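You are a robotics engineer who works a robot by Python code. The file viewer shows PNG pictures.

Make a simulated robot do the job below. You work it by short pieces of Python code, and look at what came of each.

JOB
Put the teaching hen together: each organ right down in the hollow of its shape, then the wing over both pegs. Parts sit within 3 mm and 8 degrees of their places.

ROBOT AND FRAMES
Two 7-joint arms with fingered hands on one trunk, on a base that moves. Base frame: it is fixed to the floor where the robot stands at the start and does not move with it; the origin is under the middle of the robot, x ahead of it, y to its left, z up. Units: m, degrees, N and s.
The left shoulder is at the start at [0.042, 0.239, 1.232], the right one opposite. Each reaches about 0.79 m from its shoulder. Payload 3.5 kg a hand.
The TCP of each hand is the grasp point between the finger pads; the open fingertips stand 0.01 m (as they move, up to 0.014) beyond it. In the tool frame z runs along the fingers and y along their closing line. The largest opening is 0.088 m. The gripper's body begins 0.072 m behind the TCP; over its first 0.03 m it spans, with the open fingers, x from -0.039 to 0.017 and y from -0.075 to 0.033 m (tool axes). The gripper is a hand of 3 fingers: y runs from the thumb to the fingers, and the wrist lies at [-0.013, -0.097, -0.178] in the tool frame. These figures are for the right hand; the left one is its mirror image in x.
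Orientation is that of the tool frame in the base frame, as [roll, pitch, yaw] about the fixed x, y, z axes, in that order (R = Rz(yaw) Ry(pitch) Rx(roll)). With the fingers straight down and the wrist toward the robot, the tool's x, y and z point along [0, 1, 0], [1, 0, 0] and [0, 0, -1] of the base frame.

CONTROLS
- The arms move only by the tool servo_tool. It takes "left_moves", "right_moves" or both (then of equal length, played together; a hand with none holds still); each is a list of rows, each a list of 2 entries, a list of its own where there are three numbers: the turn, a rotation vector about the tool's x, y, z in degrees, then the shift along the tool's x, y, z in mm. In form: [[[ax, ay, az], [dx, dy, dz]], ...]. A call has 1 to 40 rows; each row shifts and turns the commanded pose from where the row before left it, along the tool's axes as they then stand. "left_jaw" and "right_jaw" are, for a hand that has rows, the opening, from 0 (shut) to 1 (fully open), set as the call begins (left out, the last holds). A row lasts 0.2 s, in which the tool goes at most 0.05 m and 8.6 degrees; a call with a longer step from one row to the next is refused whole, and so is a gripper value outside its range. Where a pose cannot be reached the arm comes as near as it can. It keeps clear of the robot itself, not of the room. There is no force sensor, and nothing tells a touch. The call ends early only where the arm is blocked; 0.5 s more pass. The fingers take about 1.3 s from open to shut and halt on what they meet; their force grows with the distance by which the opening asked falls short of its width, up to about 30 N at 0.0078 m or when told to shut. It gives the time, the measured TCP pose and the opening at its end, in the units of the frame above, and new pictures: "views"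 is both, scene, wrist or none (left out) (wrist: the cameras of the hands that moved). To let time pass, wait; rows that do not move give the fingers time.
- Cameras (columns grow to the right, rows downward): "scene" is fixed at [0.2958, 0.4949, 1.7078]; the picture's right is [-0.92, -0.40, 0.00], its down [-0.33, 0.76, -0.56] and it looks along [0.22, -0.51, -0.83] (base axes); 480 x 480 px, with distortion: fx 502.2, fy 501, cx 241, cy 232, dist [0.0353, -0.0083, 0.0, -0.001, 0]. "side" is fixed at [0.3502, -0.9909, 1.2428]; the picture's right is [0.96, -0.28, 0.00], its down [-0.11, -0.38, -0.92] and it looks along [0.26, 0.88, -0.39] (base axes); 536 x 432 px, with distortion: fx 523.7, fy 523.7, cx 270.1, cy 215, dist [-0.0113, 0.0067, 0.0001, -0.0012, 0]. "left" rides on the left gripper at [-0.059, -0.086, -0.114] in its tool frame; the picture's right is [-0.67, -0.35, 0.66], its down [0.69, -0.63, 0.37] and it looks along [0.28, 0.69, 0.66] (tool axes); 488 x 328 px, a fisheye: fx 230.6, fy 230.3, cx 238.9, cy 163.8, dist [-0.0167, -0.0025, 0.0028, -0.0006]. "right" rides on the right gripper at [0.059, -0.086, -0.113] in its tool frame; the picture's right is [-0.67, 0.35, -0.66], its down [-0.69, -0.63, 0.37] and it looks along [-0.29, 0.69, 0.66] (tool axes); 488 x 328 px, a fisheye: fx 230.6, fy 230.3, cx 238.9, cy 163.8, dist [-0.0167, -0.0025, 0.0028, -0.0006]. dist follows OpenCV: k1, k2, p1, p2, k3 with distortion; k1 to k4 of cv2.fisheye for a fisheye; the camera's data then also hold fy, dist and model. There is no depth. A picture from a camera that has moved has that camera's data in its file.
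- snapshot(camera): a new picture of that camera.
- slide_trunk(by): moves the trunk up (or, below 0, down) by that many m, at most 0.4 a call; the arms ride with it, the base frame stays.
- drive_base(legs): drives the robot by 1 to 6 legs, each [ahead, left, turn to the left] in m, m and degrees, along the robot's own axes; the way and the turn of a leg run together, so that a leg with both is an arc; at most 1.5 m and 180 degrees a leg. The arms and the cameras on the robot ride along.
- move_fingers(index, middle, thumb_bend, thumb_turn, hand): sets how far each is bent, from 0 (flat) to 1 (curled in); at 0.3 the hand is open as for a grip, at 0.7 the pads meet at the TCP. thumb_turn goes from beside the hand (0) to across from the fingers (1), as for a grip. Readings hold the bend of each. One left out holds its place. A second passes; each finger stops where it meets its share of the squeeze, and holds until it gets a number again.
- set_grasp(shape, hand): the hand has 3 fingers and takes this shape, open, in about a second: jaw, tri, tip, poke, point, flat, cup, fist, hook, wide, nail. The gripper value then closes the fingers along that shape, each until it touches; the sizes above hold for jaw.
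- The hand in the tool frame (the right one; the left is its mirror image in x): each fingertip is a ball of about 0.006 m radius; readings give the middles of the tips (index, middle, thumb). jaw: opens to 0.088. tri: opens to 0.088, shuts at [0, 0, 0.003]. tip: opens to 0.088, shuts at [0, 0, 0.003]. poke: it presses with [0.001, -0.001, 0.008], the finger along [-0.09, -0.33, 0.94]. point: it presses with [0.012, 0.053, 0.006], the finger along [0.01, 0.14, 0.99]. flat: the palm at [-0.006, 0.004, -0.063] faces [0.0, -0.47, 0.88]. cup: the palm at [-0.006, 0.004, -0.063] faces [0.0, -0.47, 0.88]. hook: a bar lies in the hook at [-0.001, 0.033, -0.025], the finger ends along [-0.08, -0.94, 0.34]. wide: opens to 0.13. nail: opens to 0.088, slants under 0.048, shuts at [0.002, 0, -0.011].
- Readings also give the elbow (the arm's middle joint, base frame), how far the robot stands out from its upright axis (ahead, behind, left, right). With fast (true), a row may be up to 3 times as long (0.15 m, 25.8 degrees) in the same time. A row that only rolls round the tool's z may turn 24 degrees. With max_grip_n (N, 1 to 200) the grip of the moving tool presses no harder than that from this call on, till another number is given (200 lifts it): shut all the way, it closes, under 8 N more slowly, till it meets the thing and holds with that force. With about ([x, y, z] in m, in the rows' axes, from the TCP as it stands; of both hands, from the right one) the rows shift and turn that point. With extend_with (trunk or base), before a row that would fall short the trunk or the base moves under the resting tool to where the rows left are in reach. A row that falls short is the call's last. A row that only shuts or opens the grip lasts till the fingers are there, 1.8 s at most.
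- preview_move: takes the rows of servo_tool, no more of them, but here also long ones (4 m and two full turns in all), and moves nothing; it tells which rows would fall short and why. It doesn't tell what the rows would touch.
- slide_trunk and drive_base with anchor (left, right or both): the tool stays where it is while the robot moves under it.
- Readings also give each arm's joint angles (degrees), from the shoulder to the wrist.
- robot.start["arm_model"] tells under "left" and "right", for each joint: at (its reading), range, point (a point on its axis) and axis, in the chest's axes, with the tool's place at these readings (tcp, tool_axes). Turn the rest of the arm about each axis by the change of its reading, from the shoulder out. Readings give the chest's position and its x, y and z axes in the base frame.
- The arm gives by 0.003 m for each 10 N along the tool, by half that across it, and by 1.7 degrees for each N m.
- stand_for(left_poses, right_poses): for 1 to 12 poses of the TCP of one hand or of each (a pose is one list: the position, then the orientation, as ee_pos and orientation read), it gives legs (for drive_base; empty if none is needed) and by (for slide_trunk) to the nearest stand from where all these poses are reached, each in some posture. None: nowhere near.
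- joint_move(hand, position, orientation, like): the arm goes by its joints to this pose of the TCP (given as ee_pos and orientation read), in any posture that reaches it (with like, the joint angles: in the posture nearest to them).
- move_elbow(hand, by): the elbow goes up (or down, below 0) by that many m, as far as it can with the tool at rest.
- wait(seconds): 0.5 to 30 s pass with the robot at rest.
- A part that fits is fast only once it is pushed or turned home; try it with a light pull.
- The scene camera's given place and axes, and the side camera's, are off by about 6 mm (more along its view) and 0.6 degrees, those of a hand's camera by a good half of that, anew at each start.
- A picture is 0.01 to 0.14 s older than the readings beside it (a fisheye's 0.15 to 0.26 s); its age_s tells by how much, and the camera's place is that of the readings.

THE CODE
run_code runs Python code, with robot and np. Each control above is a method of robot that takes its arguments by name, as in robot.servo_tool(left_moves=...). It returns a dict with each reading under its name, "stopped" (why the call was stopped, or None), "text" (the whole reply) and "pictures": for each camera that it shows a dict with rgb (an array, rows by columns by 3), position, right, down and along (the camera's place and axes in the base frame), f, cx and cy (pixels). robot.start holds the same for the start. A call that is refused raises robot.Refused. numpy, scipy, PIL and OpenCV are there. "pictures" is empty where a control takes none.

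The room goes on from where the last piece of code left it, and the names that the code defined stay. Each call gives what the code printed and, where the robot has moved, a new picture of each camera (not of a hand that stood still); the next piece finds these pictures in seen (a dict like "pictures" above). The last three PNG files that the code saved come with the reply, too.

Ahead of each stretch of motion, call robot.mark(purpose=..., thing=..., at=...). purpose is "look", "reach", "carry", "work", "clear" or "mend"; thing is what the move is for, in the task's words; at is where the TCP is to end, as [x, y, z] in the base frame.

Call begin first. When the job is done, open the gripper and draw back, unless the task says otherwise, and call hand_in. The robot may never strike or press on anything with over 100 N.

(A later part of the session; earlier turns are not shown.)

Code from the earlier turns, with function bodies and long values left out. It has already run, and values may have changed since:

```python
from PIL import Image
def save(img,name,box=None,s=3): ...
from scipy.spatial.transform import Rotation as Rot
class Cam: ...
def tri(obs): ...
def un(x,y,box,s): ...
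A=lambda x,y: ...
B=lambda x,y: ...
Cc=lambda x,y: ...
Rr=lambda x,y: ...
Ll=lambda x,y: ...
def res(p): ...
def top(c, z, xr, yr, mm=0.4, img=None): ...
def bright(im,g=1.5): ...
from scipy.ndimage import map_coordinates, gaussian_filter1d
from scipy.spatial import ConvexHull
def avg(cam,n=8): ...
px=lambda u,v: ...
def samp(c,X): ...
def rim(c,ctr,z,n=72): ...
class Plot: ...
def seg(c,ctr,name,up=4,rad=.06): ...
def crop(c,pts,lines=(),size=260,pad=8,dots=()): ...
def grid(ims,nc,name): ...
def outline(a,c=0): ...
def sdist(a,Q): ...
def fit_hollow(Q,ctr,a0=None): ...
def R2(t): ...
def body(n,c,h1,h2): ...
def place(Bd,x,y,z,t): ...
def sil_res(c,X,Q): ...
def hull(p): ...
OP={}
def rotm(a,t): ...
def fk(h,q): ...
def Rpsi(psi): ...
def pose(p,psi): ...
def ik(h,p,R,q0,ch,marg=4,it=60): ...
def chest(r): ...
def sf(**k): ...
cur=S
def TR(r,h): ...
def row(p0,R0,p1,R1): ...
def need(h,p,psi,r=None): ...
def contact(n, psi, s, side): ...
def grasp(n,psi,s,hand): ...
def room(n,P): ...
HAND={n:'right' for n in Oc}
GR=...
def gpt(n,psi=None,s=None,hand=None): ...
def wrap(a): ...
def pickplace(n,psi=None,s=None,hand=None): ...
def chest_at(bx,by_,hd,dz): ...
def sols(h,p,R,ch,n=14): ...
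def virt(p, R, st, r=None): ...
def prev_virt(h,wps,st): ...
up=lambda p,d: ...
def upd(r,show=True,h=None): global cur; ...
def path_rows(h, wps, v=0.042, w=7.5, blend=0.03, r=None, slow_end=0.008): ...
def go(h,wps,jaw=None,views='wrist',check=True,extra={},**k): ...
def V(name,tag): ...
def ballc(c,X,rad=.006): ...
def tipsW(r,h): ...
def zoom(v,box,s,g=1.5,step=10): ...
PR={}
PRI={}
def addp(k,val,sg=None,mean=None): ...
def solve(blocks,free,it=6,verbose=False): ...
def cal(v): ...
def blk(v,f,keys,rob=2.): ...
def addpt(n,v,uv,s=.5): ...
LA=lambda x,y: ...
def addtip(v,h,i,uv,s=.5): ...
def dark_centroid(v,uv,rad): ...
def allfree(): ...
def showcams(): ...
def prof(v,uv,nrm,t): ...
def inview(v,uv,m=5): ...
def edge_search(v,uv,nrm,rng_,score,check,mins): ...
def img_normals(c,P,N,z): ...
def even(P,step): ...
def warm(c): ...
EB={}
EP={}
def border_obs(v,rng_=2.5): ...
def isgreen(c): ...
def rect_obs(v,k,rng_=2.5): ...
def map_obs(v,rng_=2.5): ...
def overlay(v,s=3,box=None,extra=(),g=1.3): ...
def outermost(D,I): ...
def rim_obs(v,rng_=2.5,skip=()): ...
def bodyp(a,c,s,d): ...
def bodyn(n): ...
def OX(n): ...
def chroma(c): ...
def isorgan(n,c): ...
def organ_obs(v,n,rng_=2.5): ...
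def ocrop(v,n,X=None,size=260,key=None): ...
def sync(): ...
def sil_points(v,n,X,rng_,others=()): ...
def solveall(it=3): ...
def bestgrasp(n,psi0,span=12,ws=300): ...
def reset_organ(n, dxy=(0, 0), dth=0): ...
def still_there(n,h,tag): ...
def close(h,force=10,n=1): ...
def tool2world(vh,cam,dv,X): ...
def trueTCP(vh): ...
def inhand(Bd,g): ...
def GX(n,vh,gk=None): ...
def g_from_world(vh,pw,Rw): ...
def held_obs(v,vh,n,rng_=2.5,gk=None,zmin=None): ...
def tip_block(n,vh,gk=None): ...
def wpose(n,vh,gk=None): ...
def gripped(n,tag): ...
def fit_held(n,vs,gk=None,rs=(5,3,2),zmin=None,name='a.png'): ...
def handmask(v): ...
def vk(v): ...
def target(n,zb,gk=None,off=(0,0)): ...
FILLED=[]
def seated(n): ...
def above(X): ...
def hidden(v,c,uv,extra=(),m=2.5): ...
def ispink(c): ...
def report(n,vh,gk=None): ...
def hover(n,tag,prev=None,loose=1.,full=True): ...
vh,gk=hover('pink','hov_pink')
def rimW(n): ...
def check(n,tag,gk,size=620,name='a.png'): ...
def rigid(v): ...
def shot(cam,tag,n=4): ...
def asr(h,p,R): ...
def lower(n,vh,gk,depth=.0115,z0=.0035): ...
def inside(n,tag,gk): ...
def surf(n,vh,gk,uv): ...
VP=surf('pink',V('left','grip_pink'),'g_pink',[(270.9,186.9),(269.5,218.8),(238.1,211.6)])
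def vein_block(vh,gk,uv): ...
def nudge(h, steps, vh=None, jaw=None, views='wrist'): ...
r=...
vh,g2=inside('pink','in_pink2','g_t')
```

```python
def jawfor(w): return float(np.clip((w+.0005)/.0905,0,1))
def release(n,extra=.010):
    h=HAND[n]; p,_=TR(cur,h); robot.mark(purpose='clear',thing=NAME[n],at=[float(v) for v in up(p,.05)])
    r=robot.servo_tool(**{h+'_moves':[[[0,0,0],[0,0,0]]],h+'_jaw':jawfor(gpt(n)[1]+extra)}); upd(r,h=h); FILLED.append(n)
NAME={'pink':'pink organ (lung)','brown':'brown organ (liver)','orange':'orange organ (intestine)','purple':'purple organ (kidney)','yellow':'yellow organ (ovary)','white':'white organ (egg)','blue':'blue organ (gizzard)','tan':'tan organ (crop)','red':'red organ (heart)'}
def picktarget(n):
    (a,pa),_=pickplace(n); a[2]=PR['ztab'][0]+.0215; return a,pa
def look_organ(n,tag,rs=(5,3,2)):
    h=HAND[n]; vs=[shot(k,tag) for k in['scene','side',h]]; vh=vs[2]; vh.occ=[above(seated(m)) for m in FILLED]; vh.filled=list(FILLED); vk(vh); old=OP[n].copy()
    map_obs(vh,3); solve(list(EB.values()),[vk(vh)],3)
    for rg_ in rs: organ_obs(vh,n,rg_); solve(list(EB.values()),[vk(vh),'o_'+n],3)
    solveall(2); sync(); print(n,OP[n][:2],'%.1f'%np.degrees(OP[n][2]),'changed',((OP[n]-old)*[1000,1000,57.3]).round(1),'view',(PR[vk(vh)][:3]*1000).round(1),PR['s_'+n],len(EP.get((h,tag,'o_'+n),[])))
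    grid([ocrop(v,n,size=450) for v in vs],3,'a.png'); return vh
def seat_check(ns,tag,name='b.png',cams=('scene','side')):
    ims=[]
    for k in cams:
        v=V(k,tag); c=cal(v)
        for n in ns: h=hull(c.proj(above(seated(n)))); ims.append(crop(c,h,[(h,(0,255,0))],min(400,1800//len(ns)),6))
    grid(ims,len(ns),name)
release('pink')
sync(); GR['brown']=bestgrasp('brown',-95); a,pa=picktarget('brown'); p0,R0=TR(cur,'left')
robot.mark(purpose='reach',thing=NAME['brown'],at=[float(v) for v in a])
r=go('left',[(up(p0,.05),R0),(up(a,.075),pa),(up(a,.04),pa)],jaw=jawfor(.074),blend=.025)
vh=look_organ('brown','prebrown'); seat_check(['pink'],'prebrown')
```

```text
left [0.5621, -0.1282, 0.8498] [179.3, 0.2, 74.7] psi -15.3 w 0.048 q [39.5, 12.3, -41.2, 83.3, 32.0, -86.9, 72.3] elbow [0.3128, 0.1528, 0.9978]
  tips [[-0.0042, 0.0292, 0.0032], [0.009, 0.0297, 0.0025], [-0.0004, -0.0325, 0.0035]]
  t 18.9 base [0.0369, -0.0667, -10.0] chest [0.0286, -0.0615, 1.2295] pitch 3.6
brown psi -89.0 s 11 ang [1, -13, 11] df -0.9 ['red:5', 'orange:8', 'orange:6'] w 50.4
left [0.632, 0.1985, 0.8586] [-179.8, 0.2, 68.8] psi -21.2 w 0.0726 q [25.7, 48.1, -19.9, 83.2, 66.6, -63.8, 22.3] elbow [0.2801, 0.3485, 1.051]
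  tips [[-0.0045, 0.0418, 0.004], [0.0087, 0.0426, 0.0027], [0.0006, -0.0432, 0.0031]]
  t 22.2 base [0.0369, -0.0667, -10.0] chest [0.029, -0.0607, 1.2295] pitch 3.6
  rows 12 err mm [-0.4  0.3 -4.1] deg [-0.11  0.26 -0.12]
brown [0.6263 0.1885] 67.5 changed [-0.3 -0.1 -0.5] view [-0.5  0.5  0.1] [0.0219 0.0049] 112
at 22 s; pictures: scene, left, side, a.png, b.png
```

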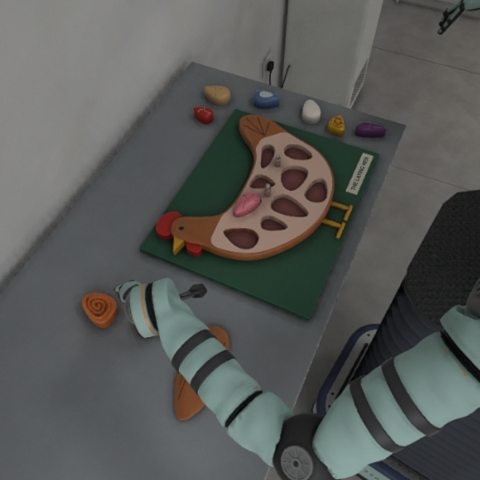

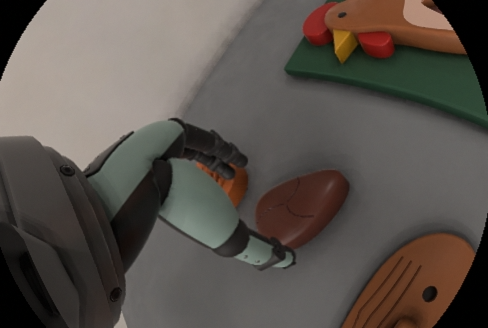

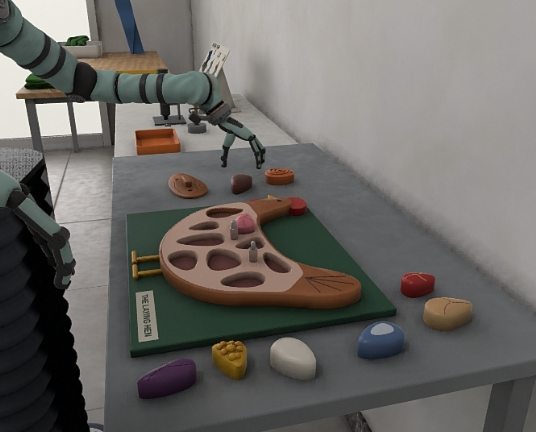

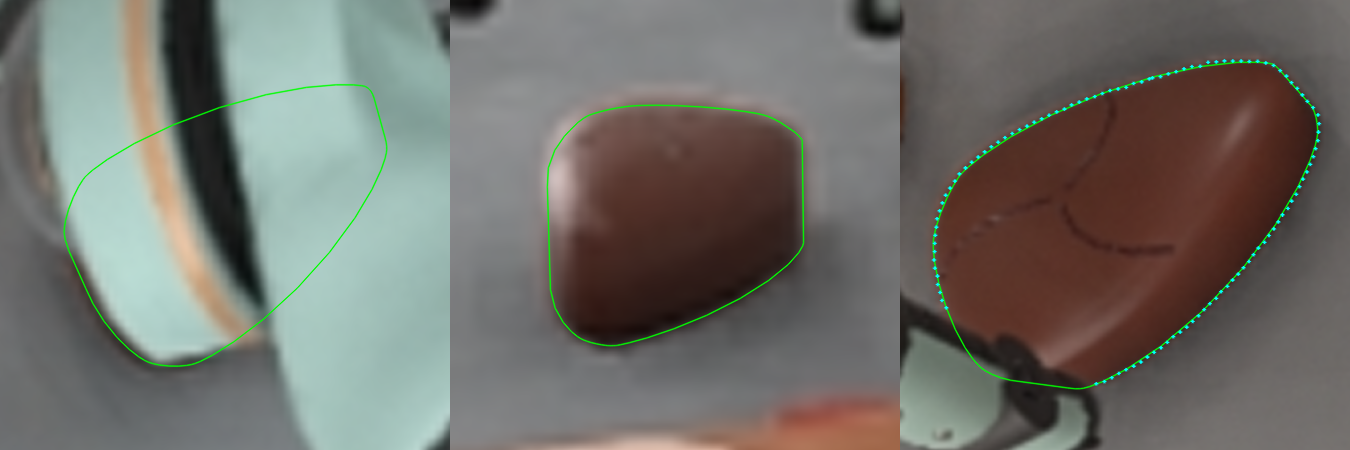

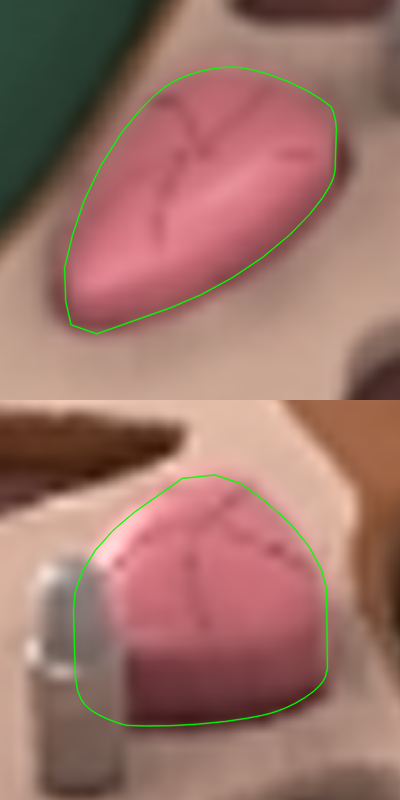

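```python
def descend_grip(n,vh,force=10):
    h=HAND[n]; a,pa=picktarget(n); robot.mark(purpose='reach',thing=NAME[n],at=[float(v) for v in a]); print('true TCP',trueTCP(vh)[0])
    r=go(h,[(a,pa)],v=.018,slow_end=.005,r=asr(h,*trueTCP(vh)))
    if r is None: return None
    v=shot(h,'at_'+n); vk(v); q,_=sil_points(v,n,OX(n),4); res=sil_res(cal(v),OX(n),q) if len(q) else np.array([9.])
    print('in place?',len(q),'points, median miss %.2f px'%np.median(np.abs(res)))
    if len(q)<10 or np.median(np.abs(res))>2.2: grid([ocrop(v,n,size=450)],1,'a.png'); return None
    close(h,force); return grip_fit(n)
def grip_fit(n,cams=('scene','side')):
    h=HAND[n]; tag='grip_'+n; vs=[shot(k,tag) for k in list(cams)+[h]]; vh=vs[-1]; p=PR['o_'+n]; vh.occ=[above(seated(m)) for m in FILLED]+[OX(n)]; vh.filled=list(FILLED); vk(vh)
    map_obs(vh,3); solve(list(EB.values()),[vk(vh)],3)
    g=g_from_world(vh,np.r_[p[:2],PR['ztab']],Rot.from_euler('z',p[2]).as_matrix())
    addp('g_'+n,g,[.004,.005,.0006,.012,.012,.12]); solve([tip_block(n,vh)],['g_'+n],4)
    fit_held(n,vs,rs=(6,4,2.5,2)); return vh
vh=descend_grip('brown',vh)
```

```text
true TCP [0.6324 0.1989 0.8584]
left [0.6318, 0.197, 0.8236] [179.9, 0.0, 68.6] psi -21.4 w 0.0726 q [25.1, 45.0, -21.2, 78.2, 63.2, -58.3, 18.2] elbow [0.2731, 0.3374, 1.0358]
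  tips [[-0.0045, 0.0418, 0.004], [0.0087, 0.0426, 0.0027], [0.0006, -0.0432, 0.0031]]
  t 23.3 base [0.0369, -0.0667, -10.0] chest [0.0289, -0.0607, 1.2295] pitch 3.6
  rows 4 err mm [-0.3 -1.1  1. ] deg [-0.04 -0.09  0.14]
in place? 108 points, median miss 1.49 px
left [0.6313, 0.1969, 0.8233] [179.9, 0.0, 68.6] psi -21.4 w 0.0492 q [25.0, 45.0, -21.2, 78.3, 63.1, -58.2, 18.3] elbow [0.2758, 0.3396, 1.0353]
  tips [[-0.005, 0.0267, 0.0042], [0.0092, 0.0297, 0.0037], [0.0001, -0.0341, 0.0031]]
  t 24.8 base [0.0369, -0.0667, -10.0] chest [0.0289, -0.0607, 1.2295] pitch 3.6
in hand [-9.  -1.3 21.4] [-0.2 -0.1 88.7] moved [-2.4  1.6 -0.5] [-0.3 -0.   2.9] sd [0.19 0.28 0.36] [0.62 0.45 0.42] tips [-1.8 -1.7] view [ 0.2 -0.   0.3] [ 0.   -0.01  0.01]
at 25 s; pictures: scene, left, side, a.png
```

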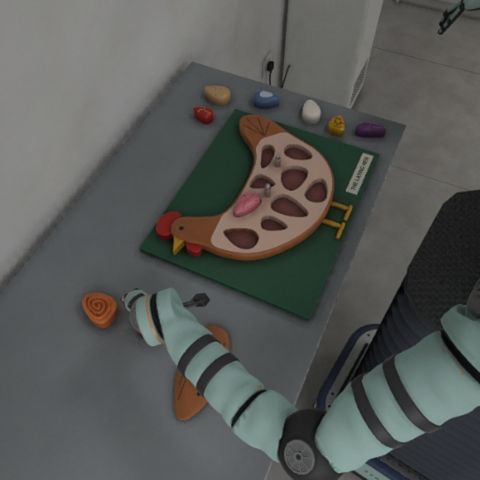

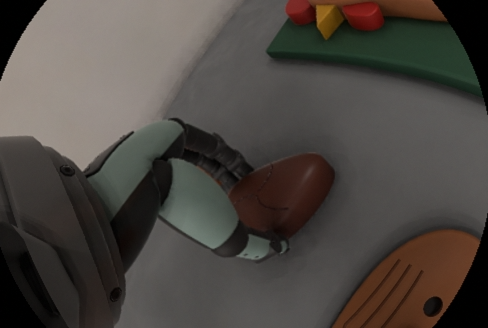

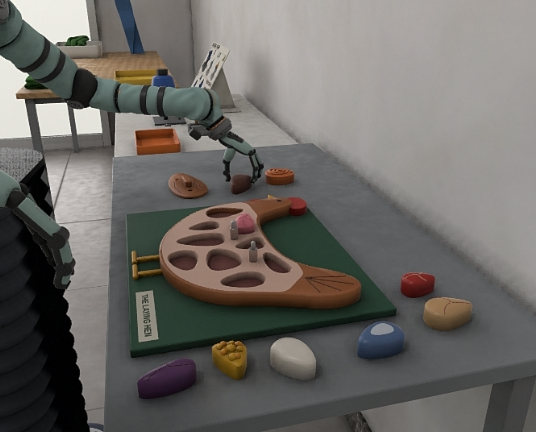

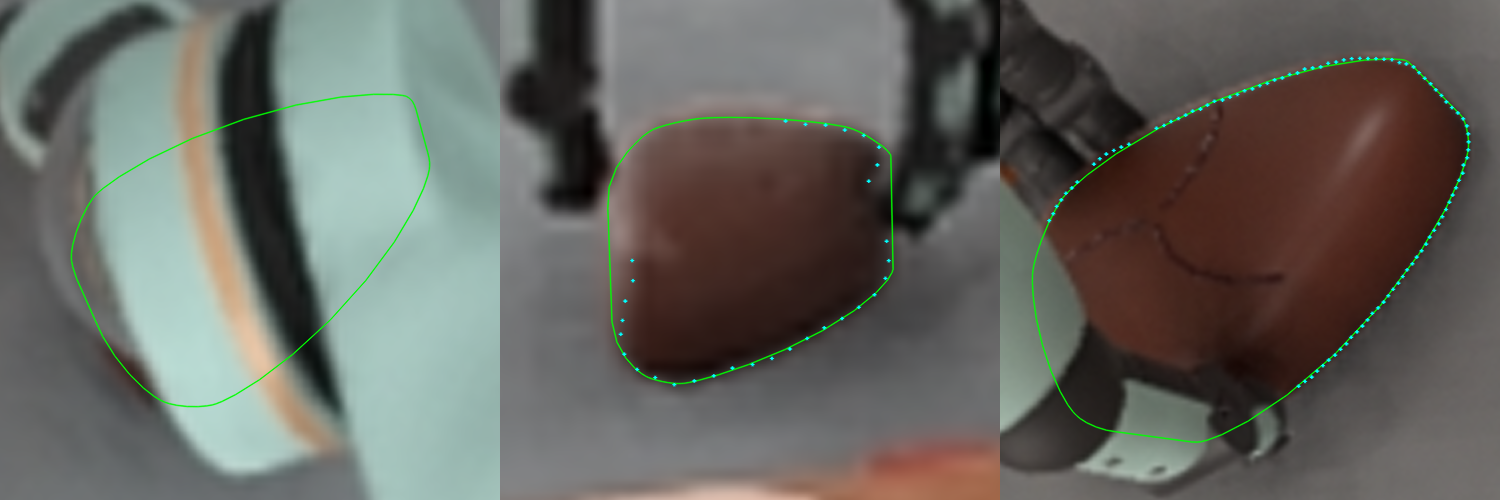

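```python
def carry(n,vh,via=None,zh=.005,lift=.09,**k):
    h=HAND[n]; st=asr(h,*trueTCP(vh)); p0,R0=TR(st,h); pt,Rt=target(n,PR['zt'][0]+zh)
    robot.mark(purpose='carry',thing=NAME[n],at=[float(v) for v in target(n,PR['zt'][0]-.011)[0]])
    return go(h,[(up(p0,lift),R0)]+(via or [])+[(up(pt,.05),Rt),(pt,Rt)],blend=.03,r=st,**k)
r=carry('brown',vh)
vh,gk=hover('brown','hov_brown'); check('brown','hov_brown',gk,name='c.png')
```

```text
left [0.4853, -0.1529, 0.8671] [180.0, -0.5, 1.1] psi -88.9 w 0.0443 q [44.6, 21.7, -45.3, 85.6, 82.5, -76.2, -7.9] elbow [0.3418, 0.1899, 1.0259]
  tips [[-0.0052, 0.0257, 0.0039], [0.0096, 0.0278, 0.0027], [-0.0001, -0.0308, 0.0019]]
  t 28.6 base [0.0369, -0.0667, -10.0] chest [0.028, -0.0617, 1.2299] pitch 3.6
  rows 15 err mm [-0.3  1.2  2. ] deg [-0.21 -0.39 -0.23]
in hand [-6.8 -1.6 21.6] [ 1.5  4.2 88.7] moved [ 2.2 -0.3  0.2] [ 1.8  4.4 -0. ] sd [0.26 0.29 0.33] [1.42 0.76 0.69] tips [-0.1 -1. ] view [ 0.3  0.4 -0.4] [ 0.01 -0.   -0.21]
brown off mm [1.9 1.3] bottom over top mm 3.5..10.4 rot [ 1.7 -4.8 -0.4] gap -0.0..5.1
scene [-2.8 -2.4  1.2] [-0.56  0.42 -0.32]
side [ 2.3 -1.7 -3.6] [ 0.1  -0.32 -0.05]
right [ 1.5  1.3 -3.2] [-0.16 -0.15  0.13]
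left [-4.5  1.2 -0.2] [ 0.32  0.18 -0.21]
at 29 s; pictures: scene, left, side, a.png, b.png, c.png
```

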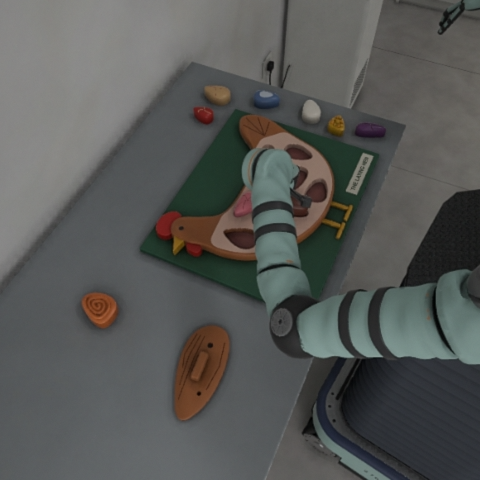

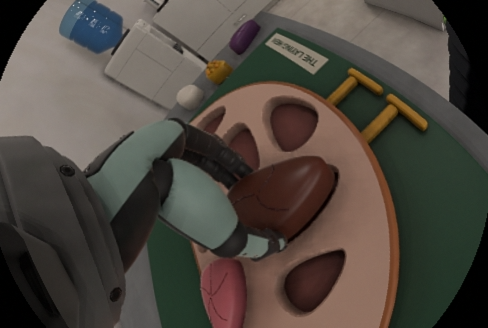

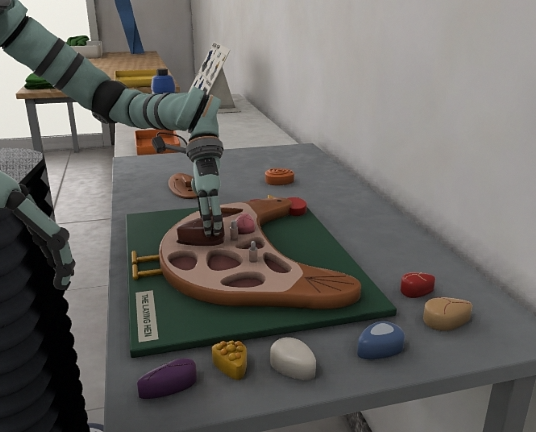

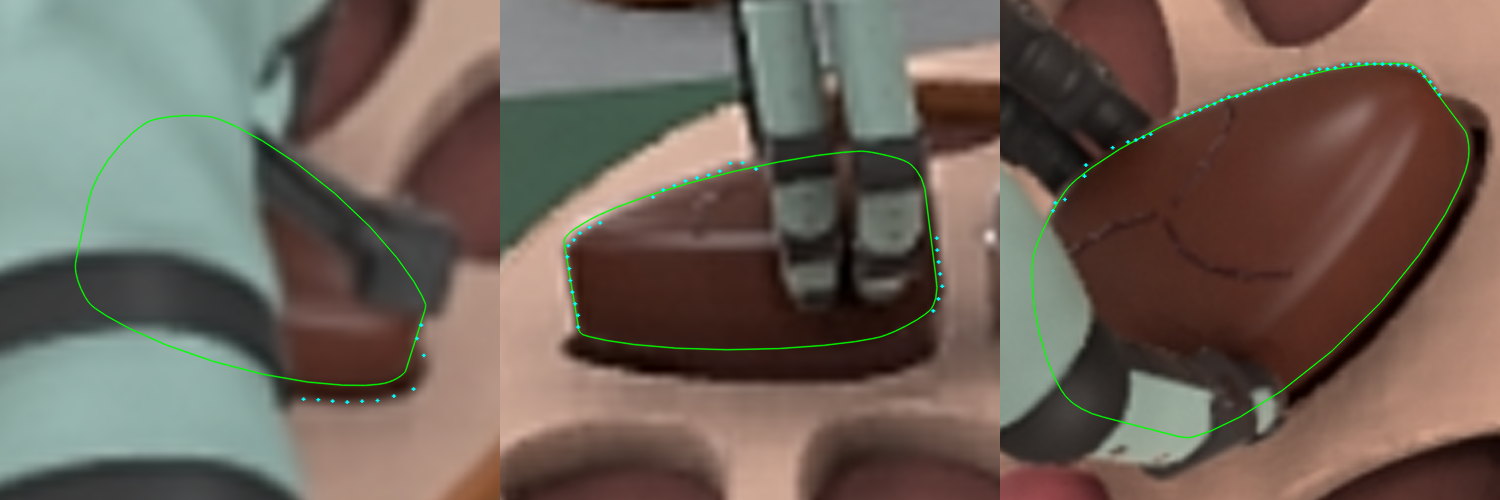

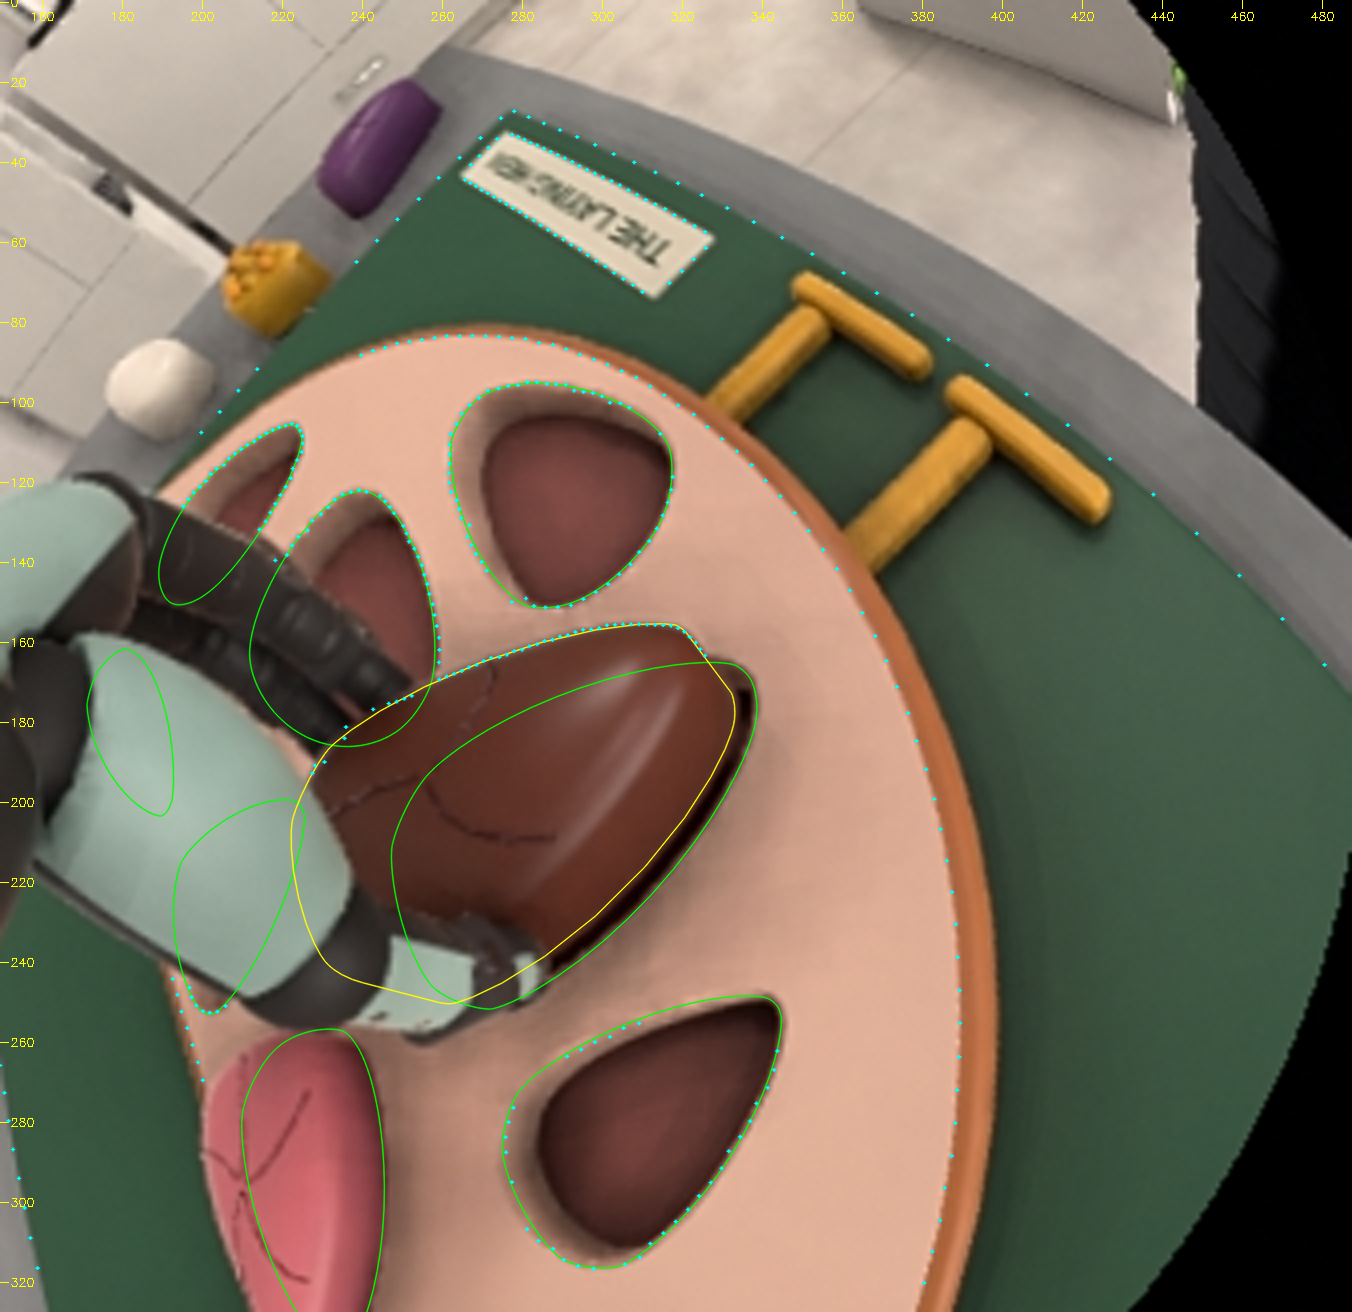

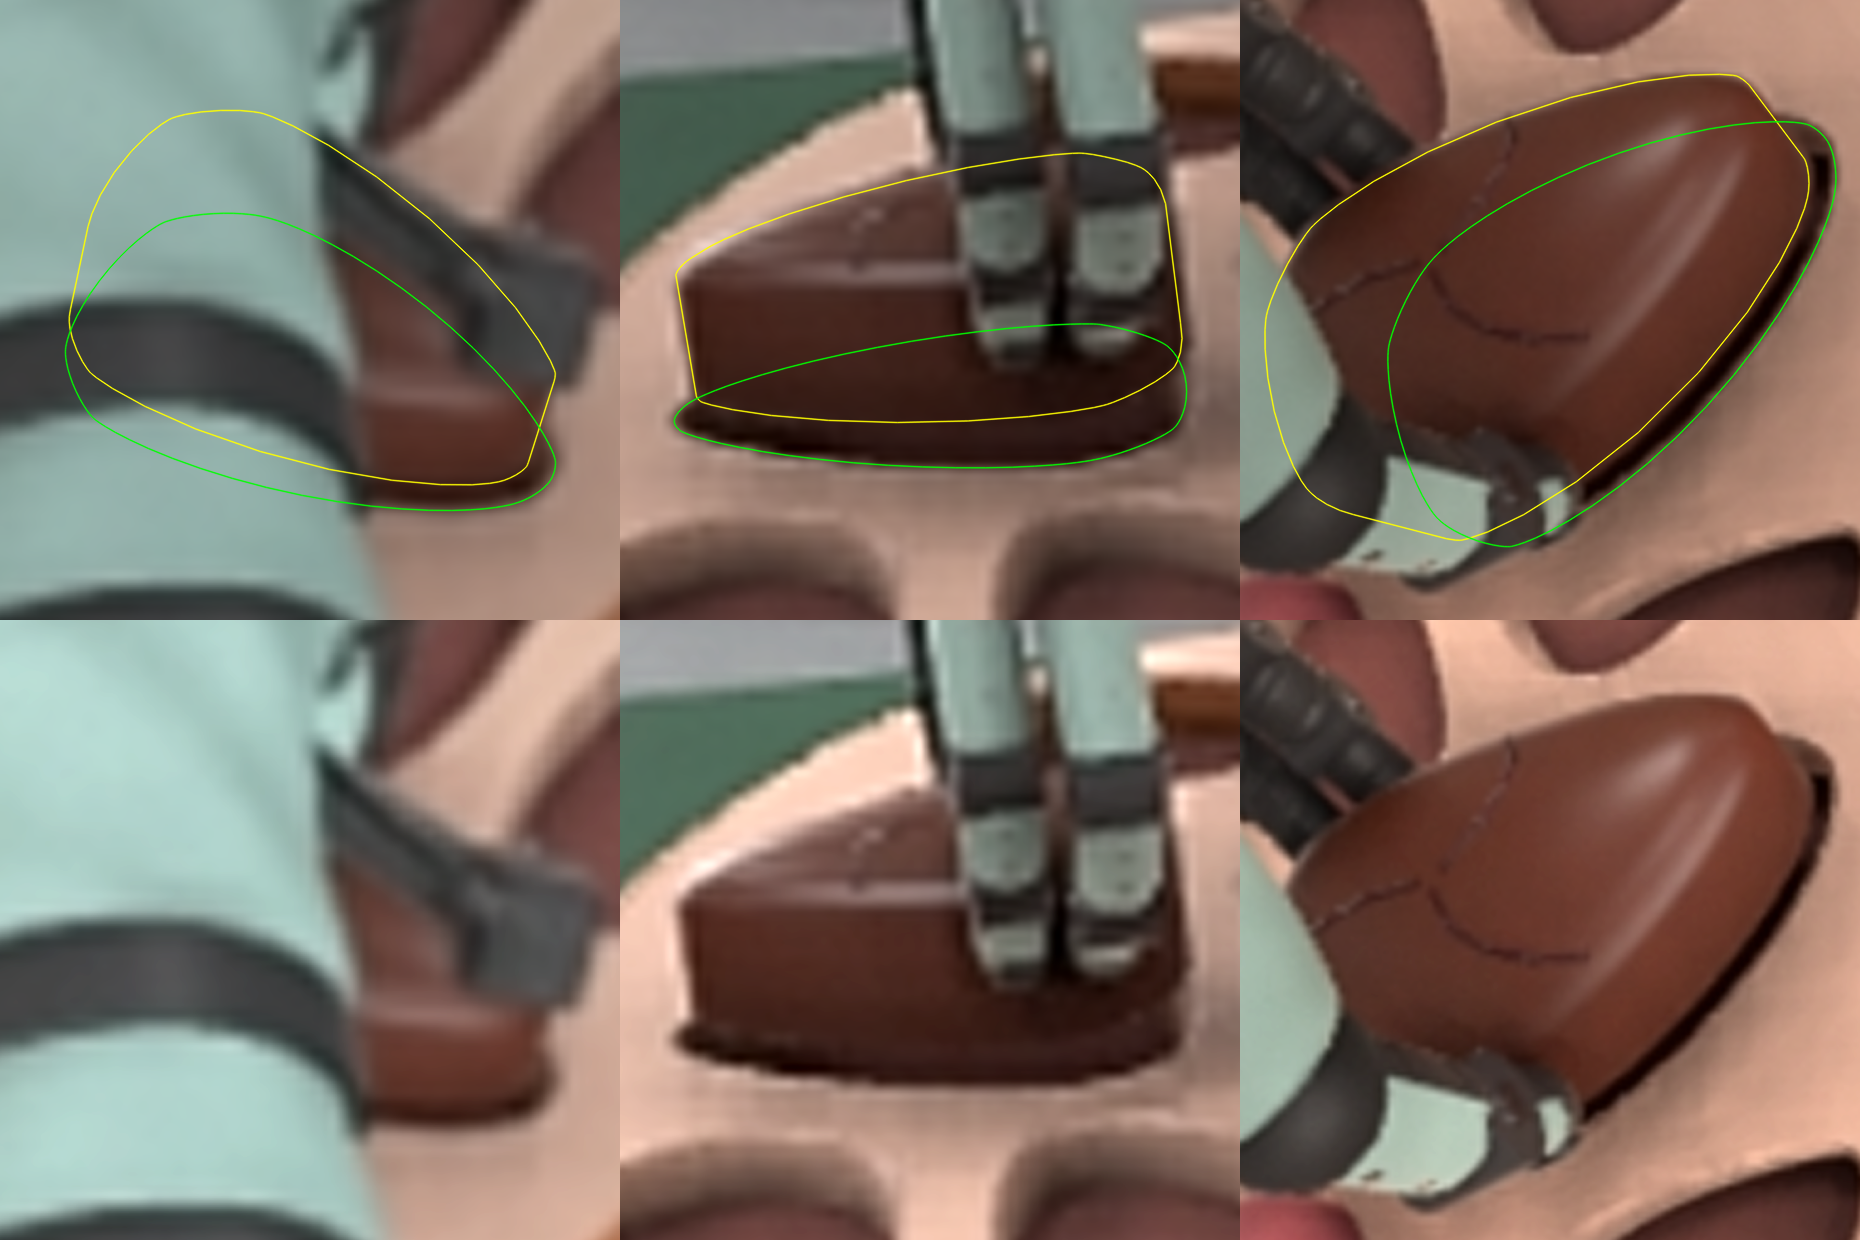

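```python
def sil_points(v,n,X,rng_,others=()):
    c=cal(v); uv,nr=even(hull(c.proj(X)),1.5 if not v.fish else 2.)
    t=np.arange(-rng_-6,rng_+4.01,.125); I=prof(v,uv,nr,t); D=gaussian_filter1d(I,5,axis=1,order=1)*8; L=I.sum(-1)
    w=1/(I.mean((1,2))+25)[:,None]; s=np.sqrt((D**2).sum(-1)*.3+((D-I*(D.sum(-1)/(L+1e-6))[...,None])**2).sum(-1)*3)*w*100
    off=20 if v.name=='right' else 13; org=isorgan(n,I.reshape(-1,3)).reshape(L.shape)
    sh=lambda A_,k:np.roll(A_,k,1)
    good=sh(org,off)&sh(org,off+12)&((n=='white')|~sh(org,-off)|(sh(L,-off)<.65*sh(L,off)))&(sh(L,off)>.68*sh(L,off+22))&(sh(L,8)>.68*sh(L,off+22))|(sh(org,off)&(sh(L,-off)<.8*sh(L,off))&~sh(org,-off))
    pk=(s>=sh(s,1))&(s>sh(s,-1))&(np.abs(t)<rng_)&good&(s>4); sc=np.where(pk,s*np.exp(-(t/rng_)**2*.5),0); j=sc.argmax(1)
    q=uv+nr*t[j][:,None]; ok=pk.any(1)&inview(v,uv)
    hm=handmask(v)
    if hm is not None: ok&=~hm[np.clip(q[:,1].round().astype(int),0,327),np.clip(q[:,0].round().astype(int),0,487)]
    else:
        o_=I[np.arange(len(j)),j+off]; ok&=~((o_[:,1]>1.1*o_[:,0])&(o_[:,2]>.88*o_[:,1])&(o_[:,1]>60))
    for Y in others: ok&=sil_res(c,Y,q)>2
    return q[ok],np.linalg.norm(X.mean(0)-c.pos)/c.K[0,0]
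PRI[gk]=(PR['g_brown'].copy(),np.r_[.002,.0012,.0012,.035,.1,.03])
fit_held('brown',[V(k,'hov_brown') for k in['scene','side','left']],gk,rs=(2.5,2)); report('brown',vh,gk)
```

```text
in hand [-6.8 -2.4 21.3] [ 1.9  6.1 89.5] moved [-0.  -0.8 -0.3] [0.4 1.9 0.8] sd [0.24 0.26 0.33] [1.2  0.83 0.58] tips [-0.6  0.1] view [ 0.3  0.4 -0.3] [ 0.01 -0.   -0.21]
brown off mm [1.9 2.1] bottom over top mm 2.4..11.9 rot [ 2.1 -6.7  0.5] gap -0.5..5.6
at 29 s; pictures: a.png
```

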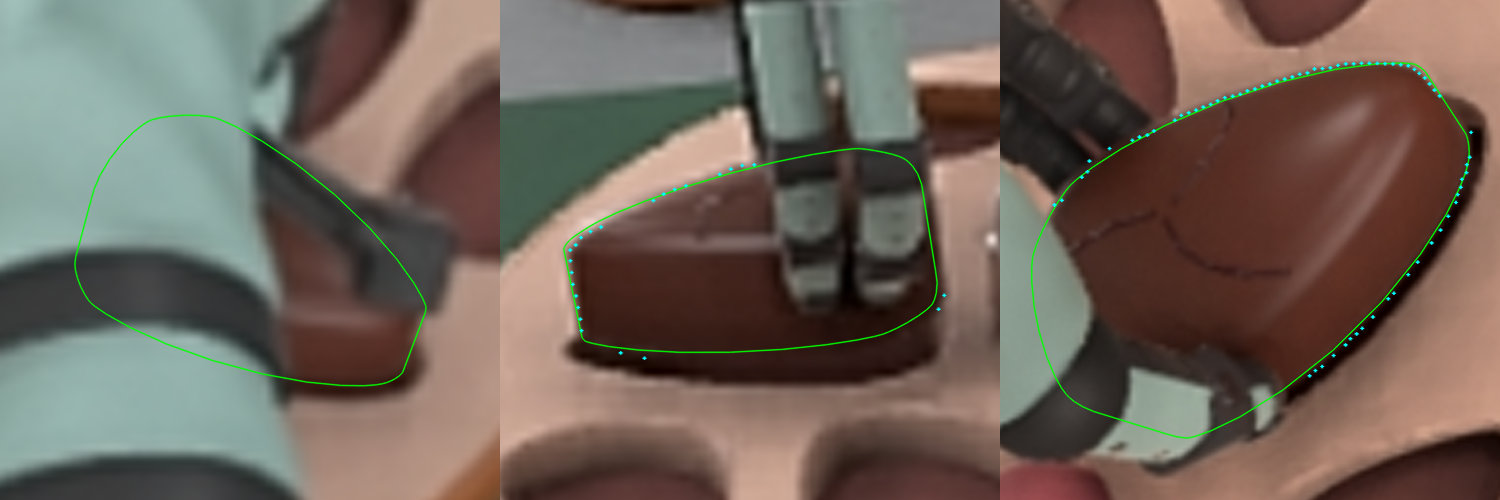

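```python
PR[gk]=np.r_[-.0069,-.0021,.0215,np.radians([1.5,5.3,89.1])]; report('brown',vh,gk)
r=lower('brown',vh,gk,depth=.0105,z0=.004)
vh,g2=inside('brown','in_brown',gk); print(trueTCP(vh)[0]); report('brown',vh,gk)
```

```text
brown off mm [1.8 1.8] bottom over top mm 2.8..11.1 rot [ 1.7 -5.9  0.1] gap -0.2..5.3
tip clearance mm [1.6 1.5 1.6]
left [0.4847, -0.1543, 0.848] [178.4, 5.7, 0.9] psi -89.1 w 0.0441 q [44.5, 19.7, -44.1, 77.8, 89.1, -75.4, -13.8] elbow [0.3415, 0.1797, 1.0245]
  tips [[-0.0052, 0.0257, 0.0039], [0.0096, 0.0278, 0.0027], [-0.0001, -0.0308, 0.0019]]
  t 30.7 base [0.0369, -0.0667, -10.0] chest [0.0277, -0.0616, 1.2299] pitch 3.6
  aim [ 0.4855 -0.1543  0.8489] err [-0.8  0.  -0.9]
in hand [-5.9 -1.2 22.4] [ 0.4  5.8 89.1] moved [1.  0.9 0.9] [-1.1  0.5 -0. ] sd [0.33 0.25 0.35] [1.25 0.75 0.68] tips [-0.1 -1. ] view [-0.3 -0.8 -0.8] [ 0.1   0.06 -0.22]
brown off mm [ 0.4 -0.8] bottom over top mm -11.6..-10.4 rot [-1.1 -0.5  0.1] gap 1.1..3.4
[ 0.4851 -0.1542  0.8493]
brown off mm [-0.5  0.1] bottom over top mm -10.2..-10.0 rot [0.  0.1 0. ] gap 1.4..2.9
at 31 s; pictures: scene, left, side, a.png
```

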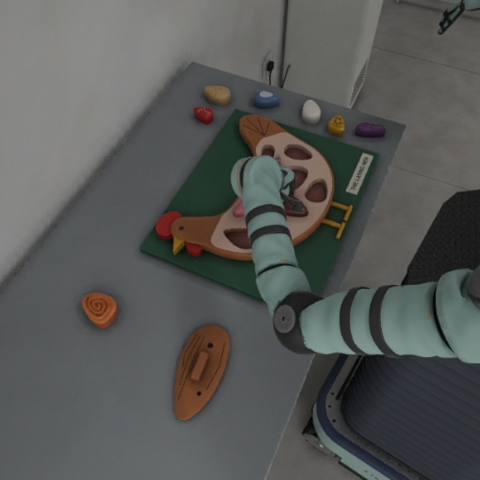

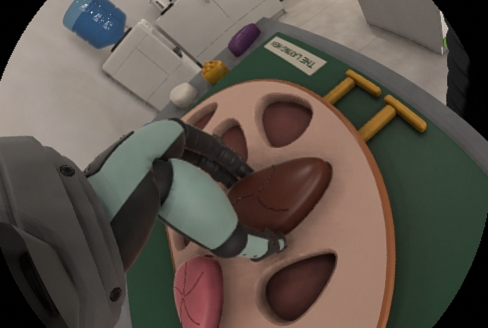

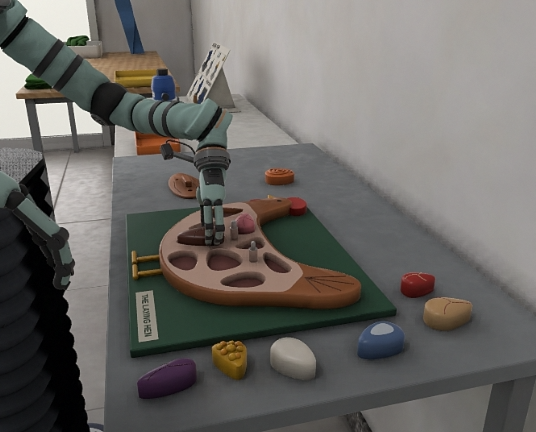

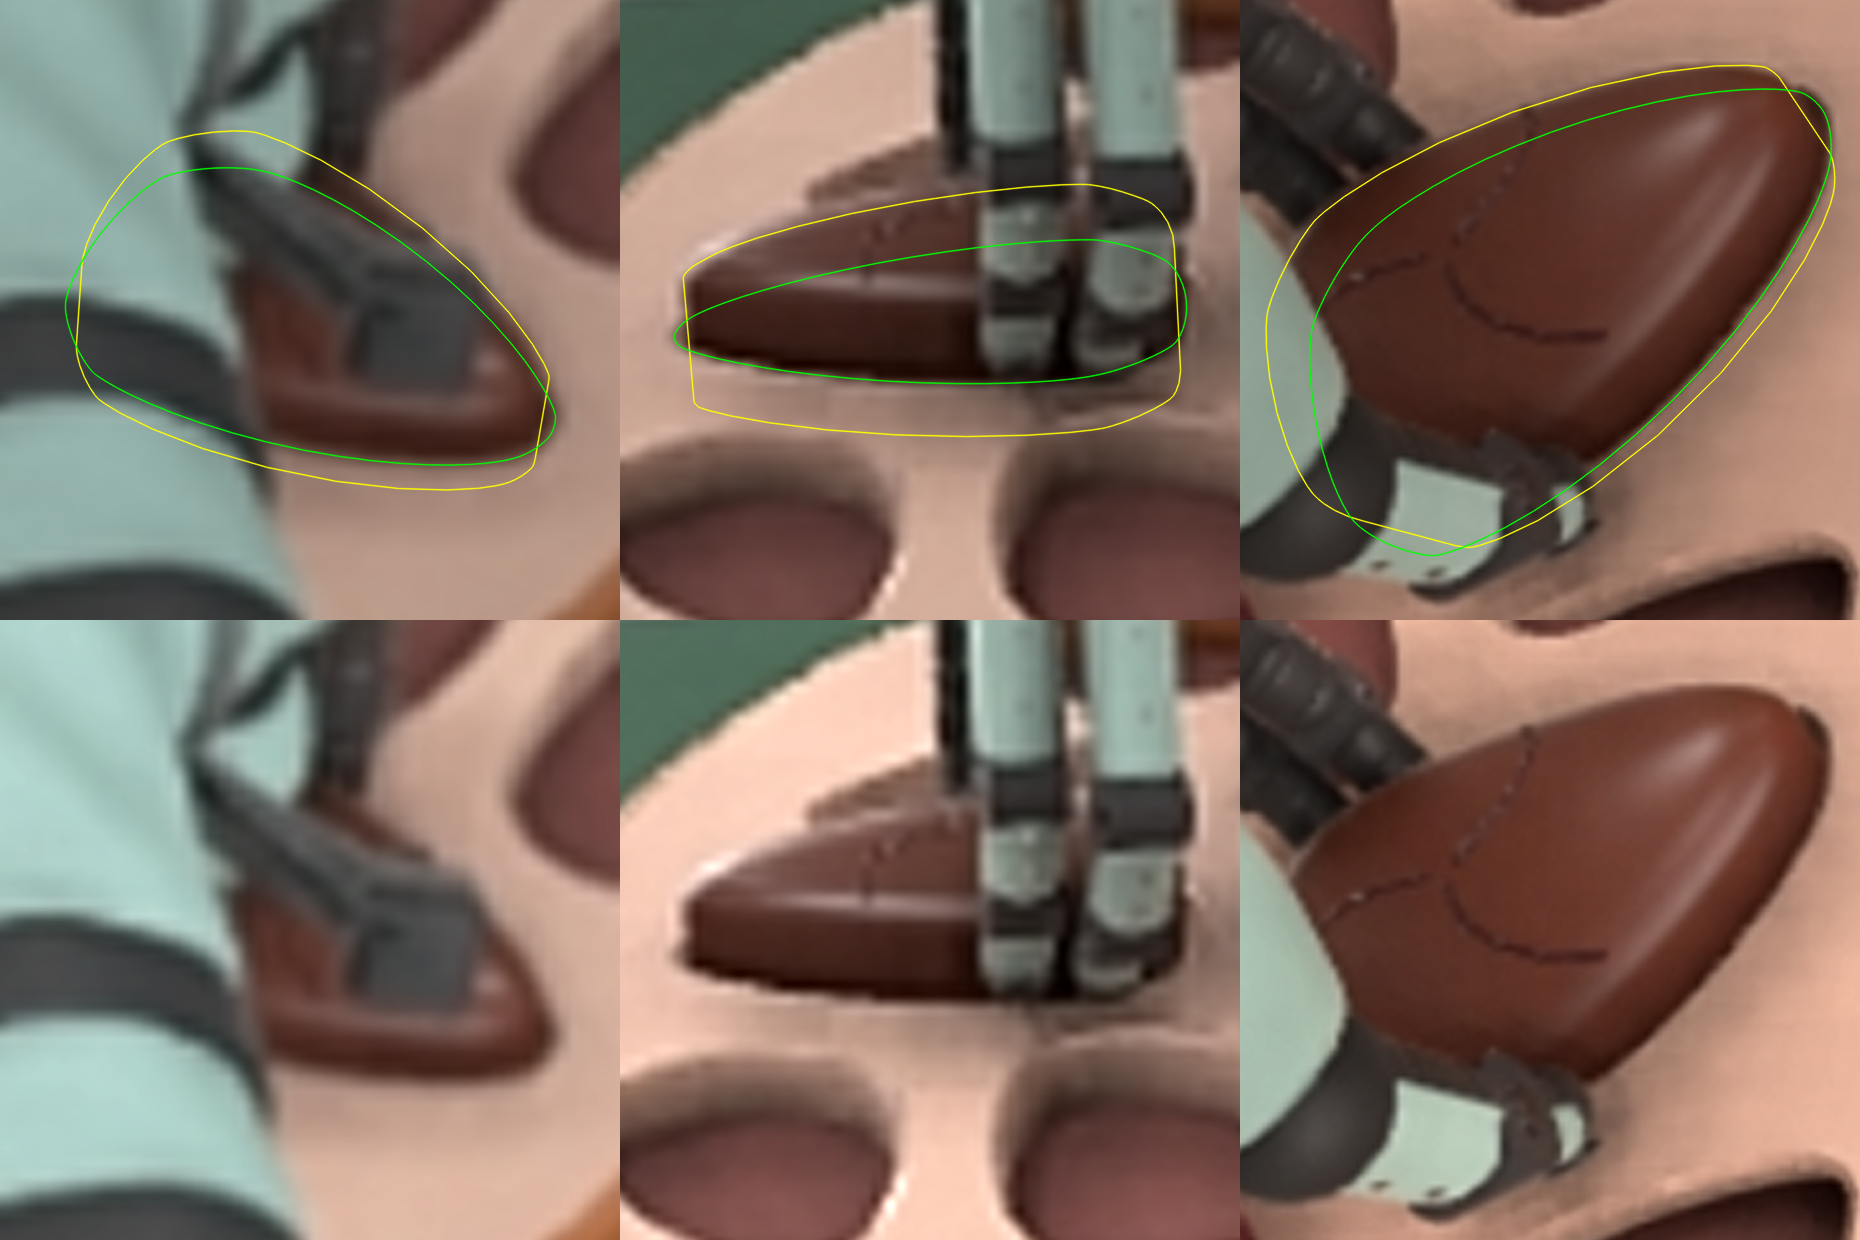

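```python
release('brown',.008)
sync(); GR['orange']=bestgrasp('orange',3,6); a,pa=picktarget('orange'); p0,R0=TR(cur,'left'); print(a,pa)
robot.mark(purpose='reach',thing=NAME['orange'],at=[float(v) for v in a])
r=go('left',[(up(p0,.06),R0),(np.array([.60,.17,.92]),pa)],blend=.025)
if r is not None:
    r=upd(robot.slide_trunk(by=-.13,anchor='left')); print(r['text'])
    for k in ['scene','side']: shot(k,'trunk1')
    seat_check(['pink','brown'],'trunk1')
    print(robot.preview_move(left_moves=path_rows('left',[(up(a,.05),pa),(a,pa)]))['text'])
```

```text
left [0.4849, -0.1544, 0.8477] [178.4, 5.7, 0.9] psi -89.1 w 0.0591 q [44.4, 19.7, -44.0, 77.8, 89.1, -75.4, -13.9] elbow [0.3394, 0.1809, 1.0274]
  tips [[-0.0052, 0.0355, 0.0039], [0.0098, 0.0349, 0.0028], [-0.0005, -0.0367, 0.002]]
  t 32.0 base [0.0369, -0.0667, -10.0] chest [0.028, -0.0617, 1.2299] pitch 3.6
orange psi -3.0 s -8 ang [0, -9, 9] df 0.4 ['blue:8', 'peg1:2', 'peg1:10'] w 54.1
[0.7248 0.2114 0.8224] -108.24211648893834
left [0.5991, 0.17, 0.9204] [179.8, 0.2, -17.8] psi -107.8 w 0.0581 q [47.7, 47.8, -27.6, 57.1, 131.9, -113.4, -54.3] elbow [0.3552, 0.3087, 1.1103]
  tips [[-0.0052, 0.0355, 0.0039], [0.0089, 0.0352, 0.0033], [-0.0002, -0.0352, 0.0013]]
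  t 35.4 base [0.0369, -0.0667, -10.0] chest [0.0274, -0.0616, 1.2287] pitch 3.6
  rows 12 err mm [-0.9  0.   0.4] deg [-0.13  0.25  0.44]
left [0.599, 0.1711, 0.921] [179.9, 0.2, -18.1] psi -108.1 w 0.0581 q [56.0, 67.1, -24.6, 81.0, 151.1, -119.3, -33.1] elbow [0.3823, 0.3614, 1.0339]
right [0.2486, -0.5837, 0.9092] [-179.7, -0.1, 80.0] psi -10.0 w 0.0875 q [-48.9, 62.8, 59.0, 132.9, 99.6, -69.4, 28.4] elbow [-0.1377, -0.5416, 1.063]
  t 38.1 base [0.0369, -0.0667, -10.0] chest [0.072, -0.069, 1.0939] pitch 12.0
time_s: 38.1
left_ee_pos: [0.599, 0.1711, 0.921]
left_orientation: [179.9, 0.2, -18.1]
left_gripper_width: 0.0581
left_shape: jaw
left_bend: [0.43, 0.43, 0.45, 0.99]
left_fingertips: [[-0.0052, 0.0355, 0.0039], [0.0089, 0.0352, 0.0033], [-0.0002, -0.0352, 0.0013]]
left_joint angles: [56.0, 67.1, -24.6, 81.0, 151.1, -119.3, -33.1]
left_elbow: [0.3823, 0.3614, 1.0339]
right_ee_pos: [0.2486, -0.5837, 0.9092]
right_orientation: [-179.7, -0.1, 80.0]
right_gripper_width: 0.0875
right_shape: jaw
right_bend: [0.3, 0.3, 0.3, 0.97]
right_fingertips: [[0.0048, 0.0492, 0.0013], [-0.0093, 0.0497, 0.0029], [-0.0003, -0.0506, 0.0017]]
right_joint angles: [-48.9, 62.8, 59.0, 132.9, 99.6, -69.4, 28.4]
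right_elbow: [-0.1377, -0.5416, 1.063]
trunk travel left (down, up): [-0.175, 0.28]
robot x, y, heading: [0.0369, -0.0667, -10.0]
stands out: [0.598, 0.241, 0.549, 0.564]
chest position: [0.072, -0.069, 1.0939]
chest axes: [[0.9636, -0.1693, -0.2072], [0.1731, 0.9849, 0.0002], [0.204, -0.036, 0.9783]]
left hand would fall short: row 4, 5, 6 (row 4: the arm is stretched; short by 0.011 m and 0.0 degrees; the last pose is in reach with the trunk moved by -0.1 m; with extend_with the robot looks for a place from which the rows are in reach)
left fingertips at the last pose, as now bent (base frame): [[0.71, 0.178, 0.818], [0.723, 0.174, 0.819], [0.736, 0.243, 0.82]]
at 38 s; pictures: scene, right, left, side, b.png
```

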